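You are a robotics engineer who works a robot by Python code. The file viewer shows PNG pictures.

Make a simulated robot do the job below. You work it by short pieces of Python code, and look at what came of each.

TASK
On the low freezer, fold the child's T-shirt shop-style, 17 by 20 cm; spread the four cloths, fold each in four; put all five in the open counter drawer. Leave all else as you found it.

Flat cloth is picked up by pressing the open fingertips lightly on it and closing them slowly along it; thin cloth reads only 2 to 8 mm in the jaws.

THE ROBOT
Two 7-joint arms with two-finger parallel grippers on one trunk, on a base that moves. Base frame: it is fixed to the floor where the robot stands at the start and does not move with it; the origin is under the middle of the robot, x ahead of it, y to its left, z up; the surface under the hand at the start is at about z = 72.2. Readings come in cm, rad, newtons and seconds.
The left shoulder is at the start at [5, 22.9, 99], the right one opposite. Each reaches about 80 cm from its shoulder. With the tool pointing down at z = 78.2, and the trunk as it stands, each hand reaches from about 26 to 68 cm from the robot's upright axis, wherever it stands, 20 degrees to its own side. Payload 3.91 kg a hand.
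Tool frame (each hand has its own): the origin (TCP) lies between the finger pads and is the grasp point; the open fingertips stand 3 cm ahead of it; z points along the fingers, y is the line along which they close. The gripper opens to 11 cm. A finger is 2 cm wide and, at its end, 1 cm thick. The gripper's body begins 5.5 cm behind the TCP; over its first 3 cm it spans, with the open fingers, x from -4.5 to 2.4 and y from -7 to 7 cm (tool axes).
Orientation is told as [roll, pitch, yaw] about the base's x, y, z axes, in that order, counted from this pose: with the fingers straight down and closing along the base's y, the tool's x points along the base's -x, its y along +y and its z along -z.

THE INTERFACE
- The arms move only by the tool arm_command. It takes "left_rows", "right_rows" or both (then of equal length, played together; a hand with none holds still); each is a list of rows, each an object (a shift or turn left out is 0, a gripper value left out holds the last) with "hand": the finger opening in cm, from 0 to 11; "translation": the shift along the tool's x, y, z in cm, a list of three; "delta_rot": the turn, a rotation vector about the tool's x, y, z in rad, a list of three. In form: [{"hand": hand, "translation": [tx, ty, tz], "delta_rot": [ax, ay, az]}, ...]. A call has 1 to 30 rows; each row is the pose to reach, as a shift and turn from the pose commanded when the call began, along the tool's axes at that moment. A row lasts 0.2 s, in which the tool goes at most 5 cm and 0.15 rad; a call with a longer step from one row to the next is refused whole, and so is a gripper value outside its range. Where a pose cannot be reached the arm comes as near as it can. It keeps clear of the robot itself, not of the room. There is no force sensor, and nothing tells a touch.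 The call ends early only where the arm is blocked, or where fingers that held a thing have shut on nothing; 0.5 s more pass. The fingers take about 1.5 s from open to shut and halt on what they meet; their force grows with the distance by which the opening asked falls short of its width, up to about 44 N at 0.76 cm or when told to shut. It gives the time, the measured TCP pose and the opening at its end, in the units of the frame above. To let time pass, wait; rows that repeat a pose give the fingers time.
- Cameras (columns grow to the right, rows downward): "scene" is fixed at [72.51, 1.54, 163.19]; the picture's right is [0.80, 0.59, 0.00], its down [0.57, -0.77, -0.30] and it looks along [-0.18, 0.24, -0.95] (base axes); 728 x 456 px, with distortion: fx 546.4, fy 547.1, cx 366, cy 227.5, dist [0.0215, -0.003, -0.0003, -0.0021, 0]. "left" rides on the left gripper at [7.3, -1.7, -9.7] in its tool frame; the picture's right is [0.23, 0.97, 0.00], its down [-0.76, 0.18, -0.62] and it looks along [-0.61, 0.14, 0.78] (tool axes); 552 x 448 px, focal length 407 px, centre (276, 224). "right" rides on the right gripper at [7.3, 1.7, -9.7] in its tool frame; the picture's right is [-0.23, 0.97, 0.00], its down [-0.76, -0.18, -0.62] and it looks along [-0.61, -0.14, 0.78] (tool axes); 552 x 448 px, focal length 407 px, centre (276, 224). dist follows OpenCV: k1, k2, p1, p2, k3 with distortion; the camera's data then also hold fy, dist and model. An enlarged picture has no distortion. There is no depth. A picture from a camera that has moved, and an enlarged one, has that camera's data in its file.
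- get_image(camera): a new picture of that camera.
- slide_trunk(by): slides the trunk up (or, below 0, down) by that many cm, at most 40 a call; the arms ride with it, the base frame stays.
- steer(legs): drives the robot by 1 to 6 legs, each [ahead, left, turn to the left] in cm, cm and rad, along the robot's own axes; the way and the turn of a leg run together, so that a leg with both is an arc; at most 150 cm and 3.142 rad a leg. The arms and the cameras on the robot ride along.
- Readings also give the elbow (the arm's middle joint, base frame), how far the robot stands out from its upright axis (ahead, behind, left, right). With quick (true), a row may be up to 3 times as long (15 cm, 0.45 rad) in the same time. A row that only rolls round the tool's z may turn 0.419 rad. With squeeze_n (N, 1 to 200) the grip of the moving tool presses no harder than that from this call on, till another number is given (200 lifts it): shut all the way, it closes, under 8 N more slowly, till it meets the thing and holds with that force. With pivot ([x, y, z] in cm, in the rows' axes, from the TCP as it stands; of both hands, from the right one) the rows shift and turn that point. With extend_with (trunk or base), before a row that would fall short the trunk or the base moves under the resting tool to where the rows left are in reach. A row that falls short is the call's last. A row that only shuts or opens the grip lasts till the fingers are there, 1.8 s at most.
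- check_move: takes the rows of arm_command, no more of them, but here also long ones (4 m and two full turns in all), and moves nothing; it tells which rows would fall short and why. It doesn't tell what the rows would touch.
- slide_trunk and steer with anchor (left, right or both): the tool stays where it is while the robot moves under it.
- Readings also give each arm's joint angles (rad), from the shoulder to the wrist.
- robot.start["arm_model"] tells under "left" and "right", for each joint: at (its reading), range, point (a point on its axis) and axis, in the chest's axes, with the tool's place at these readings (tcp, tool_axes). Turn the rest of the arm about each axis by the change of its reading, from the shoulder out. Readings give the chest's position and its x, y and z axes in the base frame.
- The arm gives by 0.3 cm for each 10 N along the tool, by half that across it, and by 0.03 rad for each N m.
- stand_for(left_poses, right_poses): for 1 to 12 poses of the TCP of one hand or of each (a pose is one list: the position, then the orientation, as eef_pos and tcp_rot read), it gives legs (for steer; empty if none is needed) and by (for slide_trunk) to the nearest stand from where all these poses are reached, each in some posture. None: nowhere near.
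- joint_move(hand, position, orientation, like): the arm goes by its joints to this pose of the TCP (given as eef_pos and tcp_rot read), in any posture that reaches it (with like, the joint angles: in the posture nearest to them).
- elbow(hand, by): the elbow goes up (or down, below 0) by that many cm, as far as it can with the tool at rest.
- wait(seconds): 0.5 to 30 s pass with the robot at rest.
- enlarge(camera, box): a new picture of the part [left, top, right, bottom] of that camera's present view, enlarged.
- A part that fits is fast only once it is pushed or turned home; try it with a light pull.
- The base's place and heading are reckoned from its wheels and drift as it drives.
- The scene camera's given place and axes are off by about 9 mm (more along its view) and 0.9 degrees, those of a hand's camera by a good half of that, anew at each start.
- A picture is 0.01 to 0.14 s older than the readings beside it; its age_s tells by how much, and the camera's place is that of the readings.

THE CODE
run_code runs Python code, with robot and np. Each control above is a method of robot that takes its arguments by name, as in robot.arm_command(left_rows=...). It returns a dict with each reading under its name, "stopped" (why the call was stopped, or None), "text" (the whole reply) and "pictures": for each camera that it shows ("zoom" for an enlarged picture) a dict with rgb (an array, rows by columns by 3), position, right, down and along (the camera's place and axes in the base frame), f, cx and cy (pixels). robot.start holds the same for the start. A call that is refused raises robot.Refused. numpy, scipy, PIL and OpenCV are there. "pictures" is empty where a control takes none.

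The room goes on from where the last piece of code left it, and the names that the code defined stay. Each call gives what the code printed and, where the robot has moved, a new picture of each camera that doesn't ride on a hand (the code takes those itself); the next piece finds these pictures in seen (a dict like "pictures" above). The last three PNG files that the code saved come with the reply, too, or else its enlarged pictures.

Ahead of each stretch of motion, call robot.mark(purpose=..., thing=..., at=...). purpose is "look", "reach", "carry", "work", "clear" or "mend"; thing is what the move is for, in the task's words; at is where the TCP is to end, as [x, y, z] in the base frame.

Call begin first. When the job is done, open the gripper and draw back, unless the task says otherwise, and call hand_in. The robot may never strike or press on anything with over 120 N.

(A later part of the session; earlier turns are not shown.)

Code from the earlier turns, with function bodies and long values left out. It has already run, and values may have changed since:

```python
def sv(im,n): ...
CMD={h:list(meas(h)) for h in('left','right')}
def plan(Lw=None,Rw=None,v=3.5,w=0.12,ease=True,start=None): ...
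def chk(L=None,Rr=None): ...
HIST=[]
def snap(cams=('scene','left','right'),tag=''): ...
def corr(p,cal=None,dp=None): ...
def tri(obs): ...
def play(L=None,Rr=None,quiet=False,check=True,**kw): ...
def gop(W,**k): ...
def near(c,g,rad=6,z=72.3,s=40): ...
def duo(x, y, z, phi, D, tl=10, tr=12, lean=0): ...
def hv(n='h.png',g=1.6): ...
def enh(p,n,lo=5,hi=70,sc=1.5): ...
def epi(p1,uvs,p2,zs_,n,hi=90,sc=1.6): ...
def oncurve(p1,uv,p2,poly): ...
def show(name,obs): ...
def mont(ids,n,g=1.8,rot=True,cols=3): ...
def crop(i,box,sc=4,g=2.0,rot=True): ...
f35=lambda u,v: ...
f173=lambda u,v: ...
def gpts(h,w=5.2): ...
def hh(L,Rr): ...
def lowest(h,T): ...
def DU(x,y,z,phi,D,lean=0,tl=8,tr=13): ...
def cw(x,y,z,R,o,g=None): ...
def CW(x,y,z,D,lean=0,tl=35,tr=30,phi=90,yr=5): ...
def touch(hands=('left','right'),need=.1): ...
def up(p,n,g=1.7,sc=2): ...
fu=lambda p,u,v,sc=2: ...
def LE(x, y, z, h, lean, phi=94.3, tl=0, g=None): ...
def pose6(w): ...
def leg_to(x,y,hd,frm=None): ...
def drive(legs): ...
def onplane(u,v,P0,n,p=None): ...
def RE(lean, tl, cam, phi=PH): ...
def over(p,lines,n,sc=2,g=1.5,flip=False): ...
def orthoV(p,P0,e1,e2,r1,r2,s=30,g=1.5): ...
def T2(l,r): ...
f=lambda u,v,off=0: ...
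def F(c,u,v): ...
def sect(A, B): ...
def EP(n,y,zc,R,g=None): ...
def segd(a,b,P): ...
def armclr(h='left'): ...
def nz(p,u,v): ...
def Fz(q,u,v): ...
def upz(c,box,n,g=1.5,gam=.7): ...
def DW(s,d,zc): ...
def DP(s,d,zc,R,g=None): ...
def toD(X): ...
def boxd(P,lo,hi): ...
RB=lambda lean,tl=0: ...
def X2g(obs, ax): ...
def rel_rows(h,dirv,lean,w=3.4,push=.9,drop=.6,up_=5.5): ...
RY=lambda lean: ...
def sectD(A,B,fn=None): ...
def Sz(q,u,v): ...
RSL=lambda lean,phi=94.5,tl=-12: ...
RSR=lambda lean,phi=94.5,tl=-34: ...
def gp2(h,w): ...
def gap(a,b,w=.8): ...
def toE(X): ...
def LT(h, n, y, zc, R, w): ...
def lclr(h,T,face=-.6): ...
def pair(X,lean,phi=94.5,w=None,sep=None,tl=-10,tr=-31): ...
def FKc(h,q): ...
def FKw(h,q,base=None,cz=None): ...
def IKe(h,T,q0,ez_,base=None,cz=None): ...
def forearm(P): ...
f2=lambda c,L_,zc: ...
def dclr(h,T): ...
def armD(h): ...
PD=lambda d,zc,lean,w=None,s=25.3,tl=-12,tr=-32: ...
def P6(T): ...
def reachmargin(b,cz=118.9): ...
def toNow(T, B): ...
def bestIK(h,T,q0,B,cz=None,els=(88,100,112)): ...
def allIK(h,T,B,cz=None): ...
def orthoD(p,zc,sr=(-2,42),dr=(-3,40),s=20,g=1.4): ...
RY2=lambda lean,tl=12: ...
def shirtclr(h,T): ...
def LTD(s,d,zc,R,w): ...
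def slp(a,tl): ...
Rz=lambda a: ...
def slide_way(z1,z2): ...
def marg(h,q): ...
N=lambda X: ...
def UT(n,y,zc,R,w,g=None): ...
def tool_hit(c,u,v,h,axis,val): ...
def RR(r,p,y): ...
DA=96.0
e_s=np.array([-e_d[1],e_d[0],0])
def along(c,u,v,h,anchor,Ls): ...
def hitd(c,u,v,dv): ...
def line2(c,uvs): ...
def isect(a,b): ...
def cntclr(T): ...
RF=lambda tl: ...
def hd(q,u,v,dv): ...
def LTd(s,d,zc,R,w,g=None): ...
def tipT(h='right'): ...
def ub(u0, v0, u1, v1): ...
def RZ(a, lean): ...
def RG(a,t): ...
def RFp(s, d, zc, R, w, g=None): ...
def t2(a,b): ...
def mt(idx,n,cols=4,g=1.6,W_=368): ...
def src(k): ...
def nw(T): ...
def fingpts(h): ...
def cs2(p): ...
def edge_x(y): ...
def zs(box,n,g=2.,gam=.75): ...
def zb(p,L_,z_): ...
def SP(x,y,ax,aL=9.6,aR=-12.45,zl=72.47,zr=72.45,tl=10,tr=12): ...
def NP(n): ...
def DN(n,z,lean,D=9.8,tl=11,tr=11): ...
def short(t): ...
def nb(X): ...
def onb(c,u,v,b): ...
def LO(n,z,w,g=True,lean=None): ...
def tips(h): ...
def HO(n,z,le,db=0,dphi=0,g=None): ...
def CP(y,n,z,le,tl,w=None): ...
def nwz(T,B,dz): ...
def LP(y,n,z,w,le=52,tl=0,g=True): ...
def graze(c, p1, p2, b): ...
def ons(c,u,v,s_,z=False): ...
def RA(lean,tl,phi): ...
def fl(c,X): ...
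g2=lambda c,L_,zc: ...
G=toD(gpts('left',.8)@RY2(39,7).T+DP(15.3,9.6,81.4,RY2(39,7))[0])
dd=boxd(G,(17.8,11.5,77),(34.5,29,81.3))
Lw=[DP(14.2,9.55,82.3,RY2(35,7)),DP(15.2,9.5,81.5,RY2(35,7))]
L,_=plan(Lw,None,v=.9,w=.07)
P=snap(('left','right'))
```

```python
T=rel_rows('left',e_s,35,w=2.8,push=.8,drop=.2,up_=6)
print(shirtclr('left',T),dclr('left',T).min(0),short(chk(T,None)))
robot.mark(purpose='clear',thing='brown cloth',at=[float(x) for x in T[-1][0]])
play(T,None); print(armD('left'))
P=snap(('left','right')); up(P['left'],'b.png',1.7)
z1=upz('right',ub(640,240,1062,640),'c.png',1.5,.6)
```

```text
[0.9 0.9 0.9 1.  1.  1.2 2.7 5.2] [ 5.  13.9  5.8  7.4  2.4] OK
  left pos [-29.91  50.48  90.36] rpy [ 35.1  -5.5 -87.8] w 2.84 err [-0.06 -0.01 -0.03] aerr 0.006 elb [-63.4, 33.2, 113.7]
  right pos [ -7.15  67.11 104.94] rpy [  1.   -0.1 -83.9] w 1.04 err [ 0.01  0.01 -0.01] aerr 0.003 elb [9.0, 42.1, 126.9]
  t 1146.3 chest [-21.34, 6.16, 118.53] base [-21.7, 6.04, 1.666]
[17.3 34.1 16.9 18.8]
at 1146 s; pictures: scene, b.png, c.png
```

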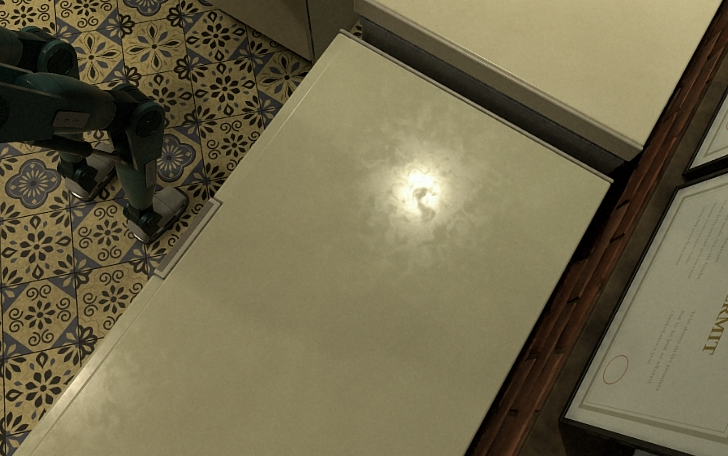

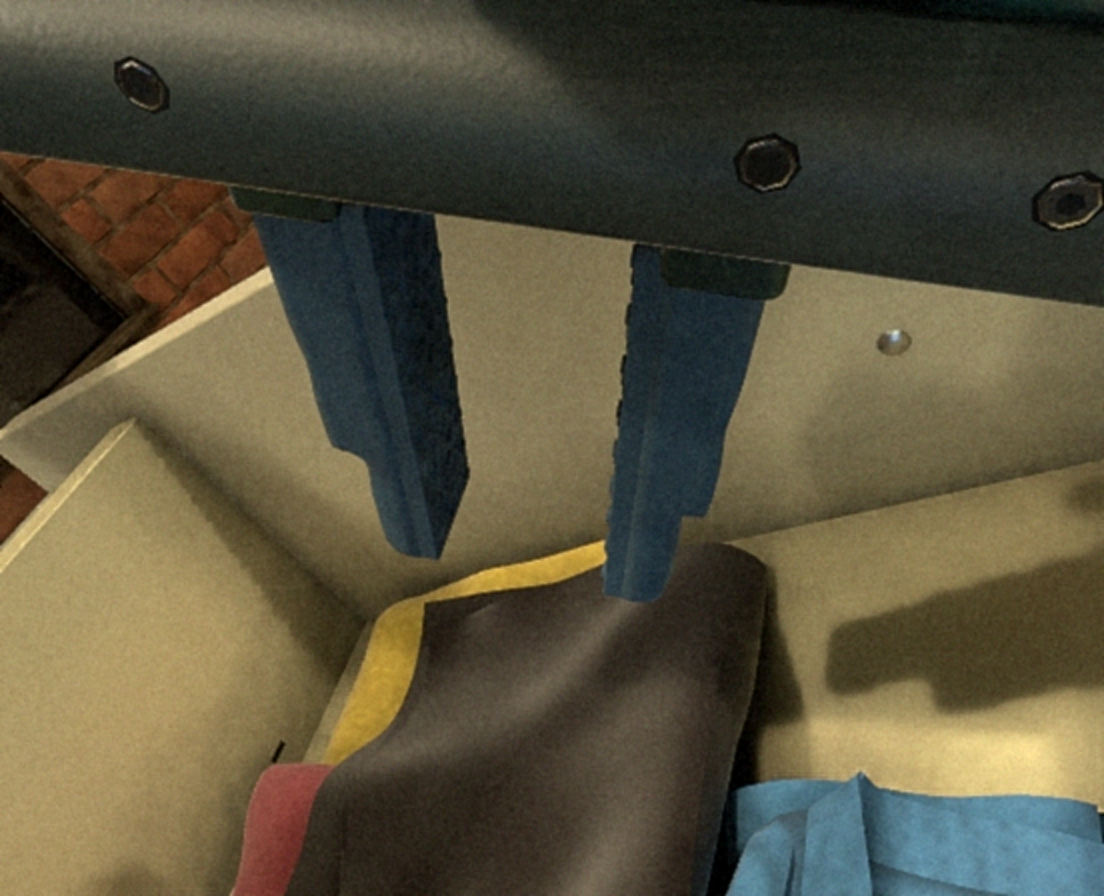

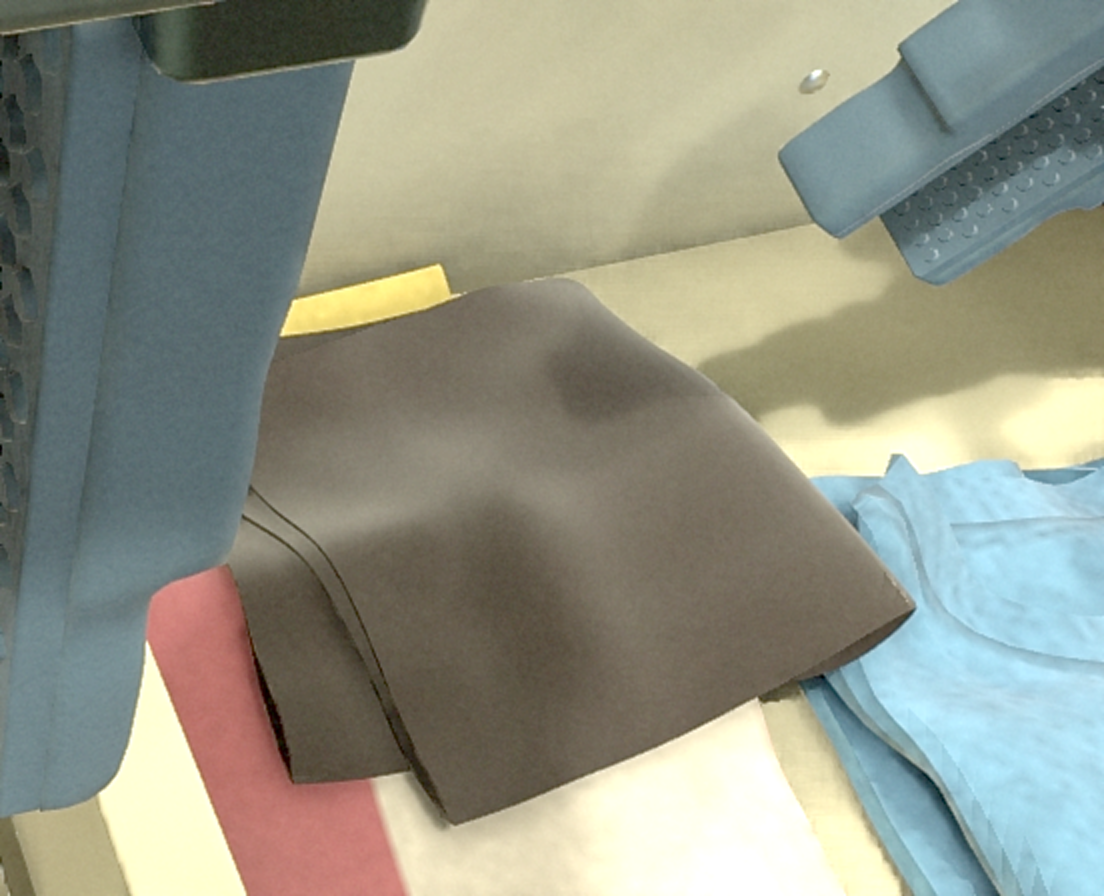

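```python
zz_=corr(z1); cl=corr(P['left'])
X,e=tri([Fz(zz_,578,283),F(cl,762,565)]); print('far spine',np.round(toD(X),1),e)
X,e=tri([Fz(zz_,232,567),F(cl,331,770)]); print('tail on ridge?',np.round(toD(X),1),e)
X,e=tri([Fz(zz_,900,456),F(cl,862,773)]); print('collar tip',np.round(toD(X),1),e)
for z_ in(80,81,82): print(z_,g2(zz_,[(293,781),(455,825),(915,606),(720,390),(578,283)],z_))
print(f2(cl,[(425,603),(490,605),(765,570),(720,850)],80.5))
```

```text
far spine [18.3  3.2 79.5] [0.53, 0.53]
tail on ridge? [ 6.  10.  81.2] [0.01, 0.01]
collar tip [21.6 11.  81.6] [0.05, 0.05]
80 [[5.75, 14.77], [8.62, 16.52], [20.85, 13.91], [19.88, 7.09], [18.19, 2.9]]
81 [[5.4, 15.25], [8.18, 16.94], [20.05, 14.41], [19.11, 7.79], [17.47, 3.72]]
82 [[5.04, 15.72], [7.74, 17.37], [19.26, 14.91], [18.34, 8.49], [16.75, 4.54]]
[[6.23, 3.53], [9.46, 4.23], [18.98, 4.95], [18.34, 12.02]]
at 1146 s; pictures: none, as the robot has not moved
```

```python
Lw=[DP(21,10,95,RA(26,6,DA+6),5),DP(28,11,103,RA(13,4,DA+42),8),DP(34,11,108,RA(3,0,DA+90),10)]
Rw=[DP(-6,21.5,104,RA(1,0,DA+8),4),DP(-9,13,107.5,RA(1,0,DA+45),7.5),DP(-12,4,109,RA(0,0,DA+90),10)]
L,Rr=plan(Lw,Rw,v=3.5,w=.12); print(len(L),dclr('left',L).min(0),dclr('right',Rr).min(0),hh(L,Rr).min(),short(chk(L,Rr)))
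robot.mark(purpose='clear',thing='drawer with the folded laundry',at=[float(x) for x in Lw[-1][0]])
if dclr('left',L).min()>2 and dclr('right',Rr).min()>2:
    play(L,Rr)
    P=snap(('left','right')); up(P['left'],'a.png',1.5); sv(orthoD(P['left'],80),'b.png')
```

```text
17 [ 4.9 15.8  8.   7.9  9.6] [16.6 12.1 40.5  7.1 24.4] 19.1 OK
  left pos [-44.32  50.   110.94] rpy [ 3.1 -0.1  5.8] w 9.94 err [ 0.    0.03 -0.01] aerr 0.005 elb [-65.9, 28.1, 130.39]
  right pos [  2.15  47.98 111.94] rpy [-0.1  0.2  6. ] w 9.9 err [ 0.01  0.01 -0.01] aerr 0.004 elb [25.8, 29.71, 127.4]
  t 1150.2 chest [-21.33, 6.14, 118.46] base [-21.7, 6.04, 1.666]
at 1150 s; pictures: scene, a.png, b.png
```

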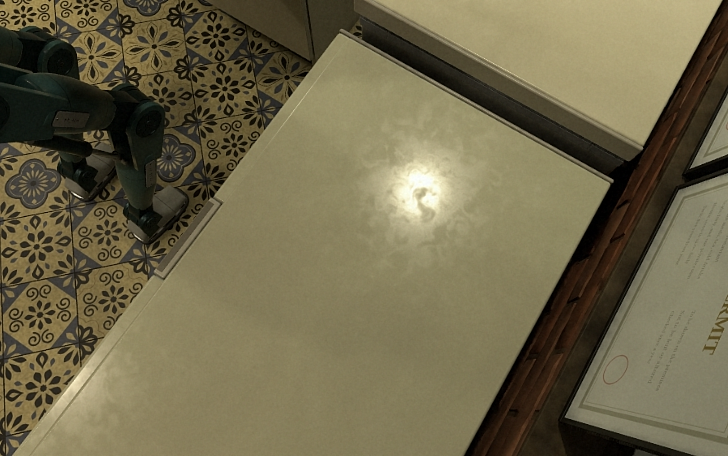

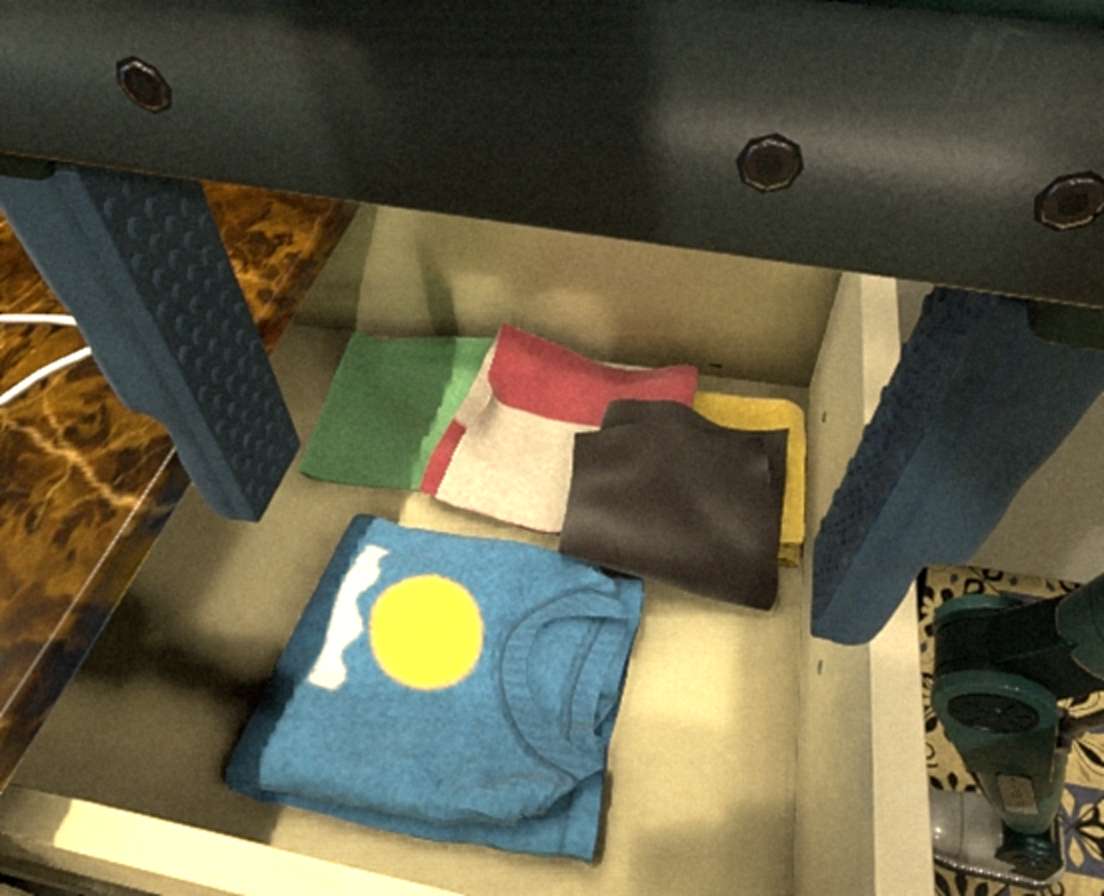

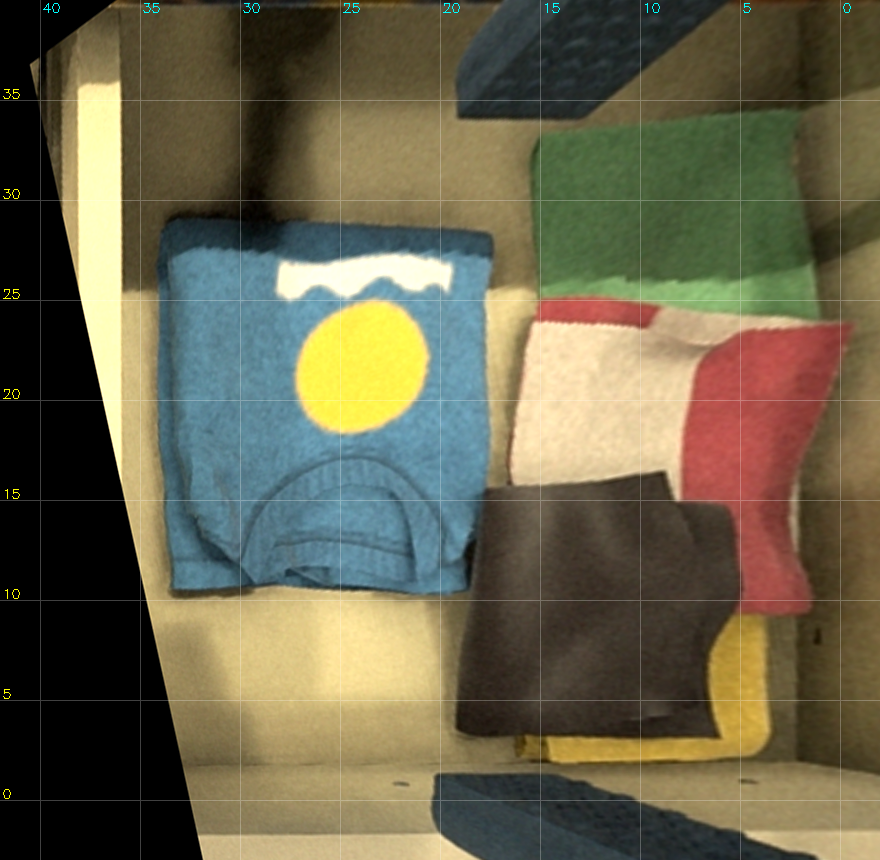

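```python
z1=upz('left',ub(400,290,720,560),'a.png',1.4,.8)
z2=upz('left',ub(540,350,860,630),'b.png',1.5,.65)
z3=upz('left',ub(200,490,680,890),'c.png',1.3,.8)
cl=corr(P['left'])
# earlier right-camera picture after the release of the striped cloth
k=[i for i,p in enumerate(HIST) if p['cam']=='right' and abs(p['tcp'][0][2]-90.17)<.1][-1]
X,e=tri([F(cl,503,326),F(corr(HIST[k]),34,535)]); print(np.round(toD(X),1),e)
X,e=tri([F(cl,697,367),F(corr(HIST[k]),549,476)]); print(np.round(toD(X),1),e)
```

```text
[ 1.3 23.1 81.5] [0.02, 0.02]
[ 2.   9.4 80.5] [0.04, 0.04]
at 1150 s; pictures: a.png, b.png, c.png
```

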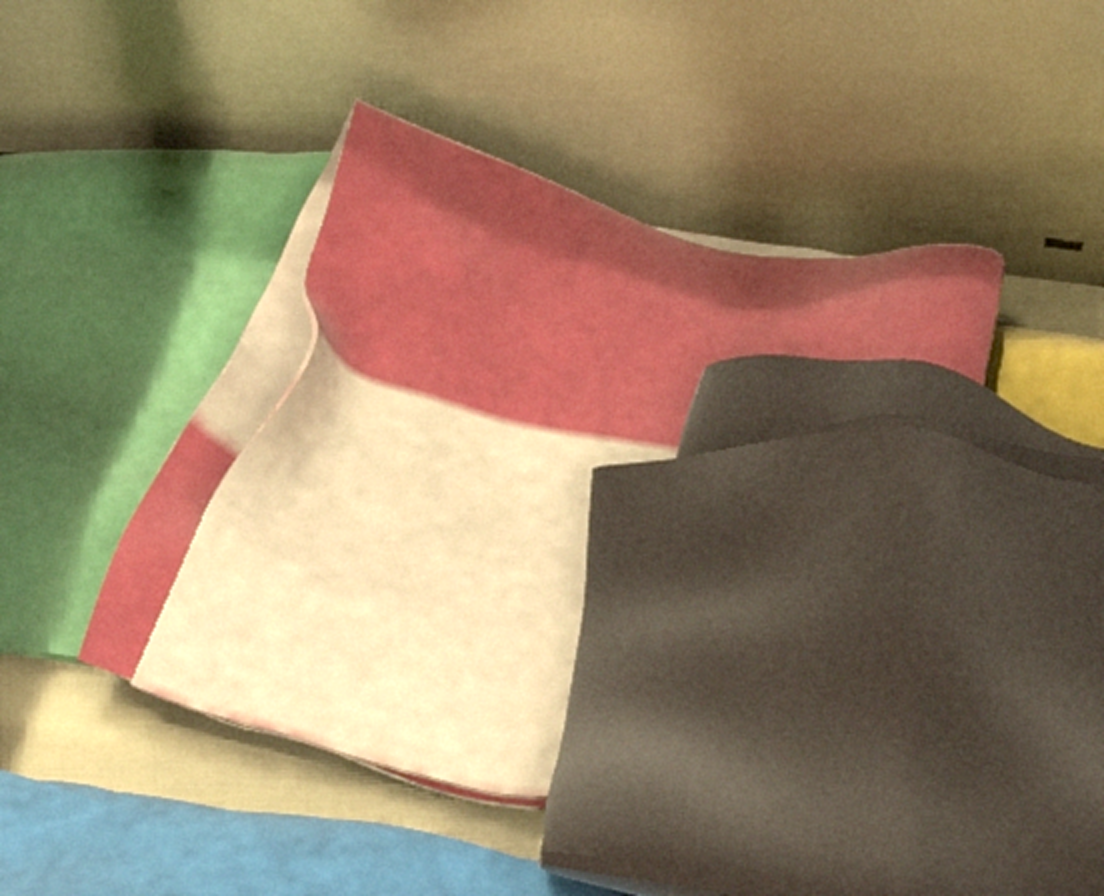

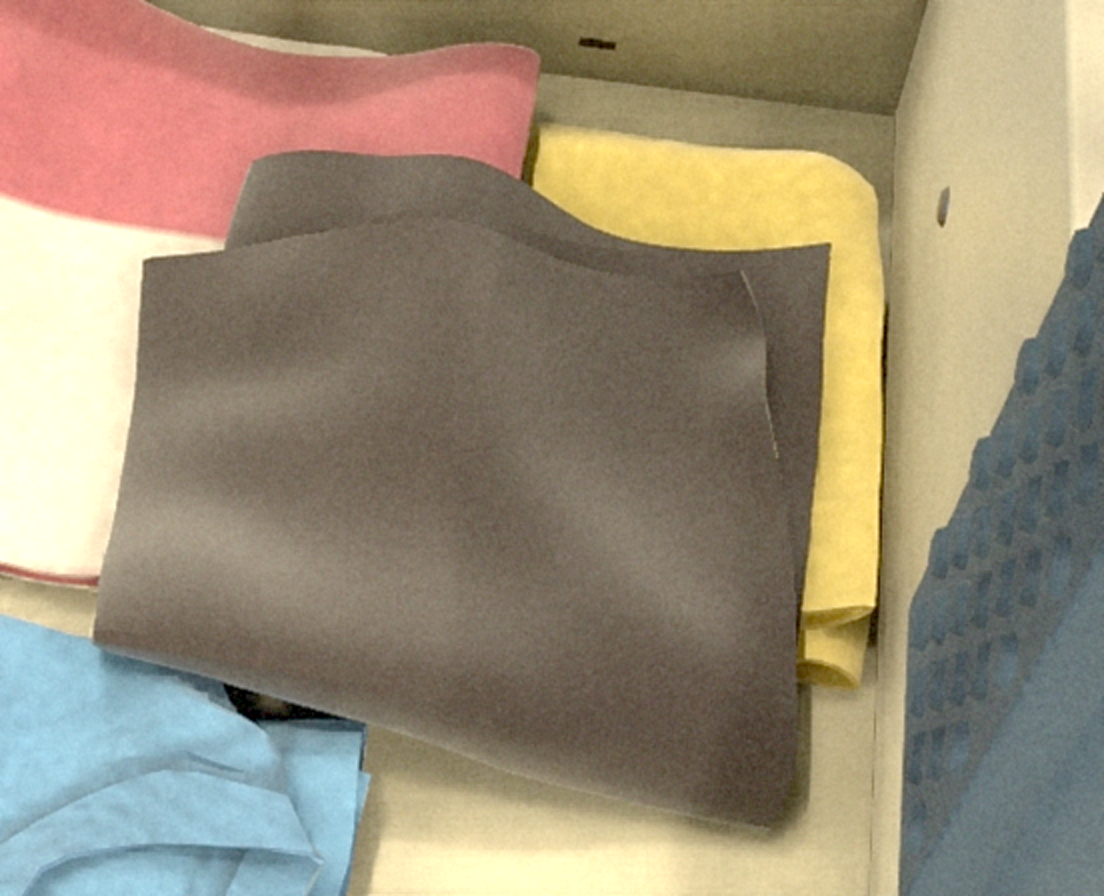

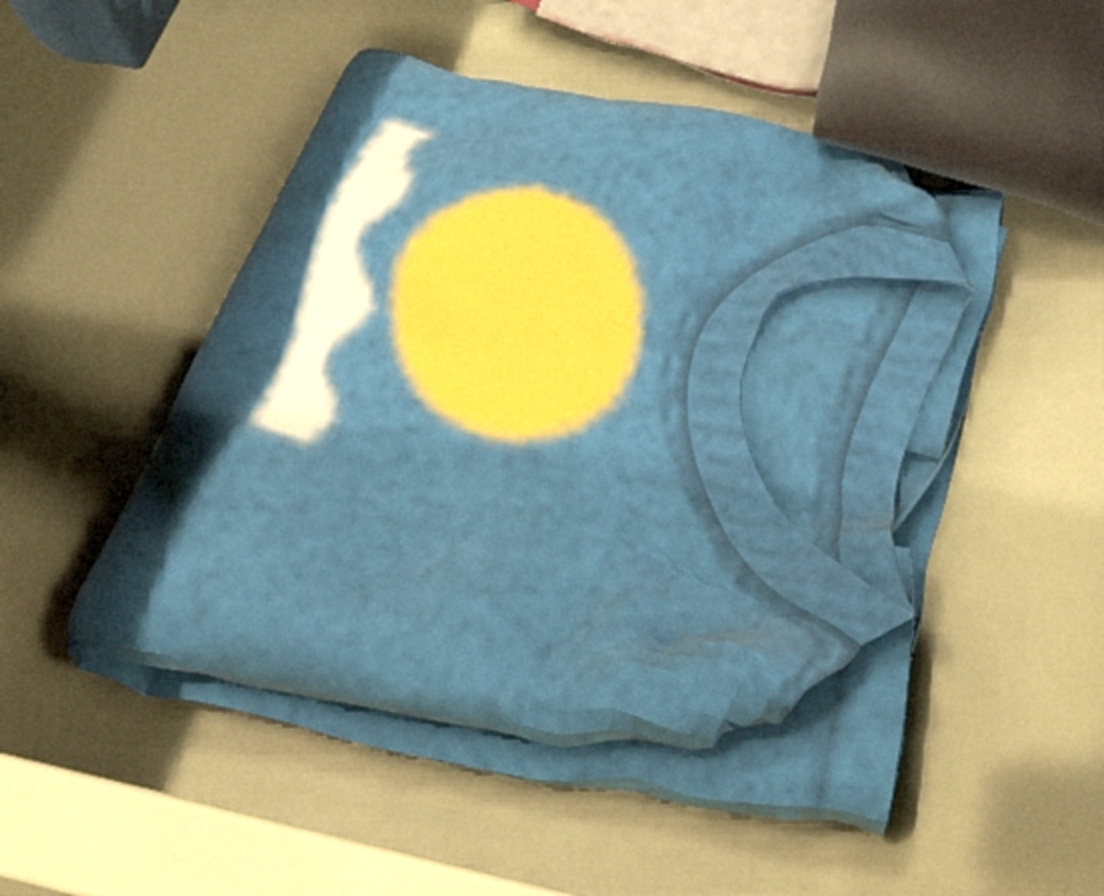

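Request:
hand_in()

```text
Handed in.
```

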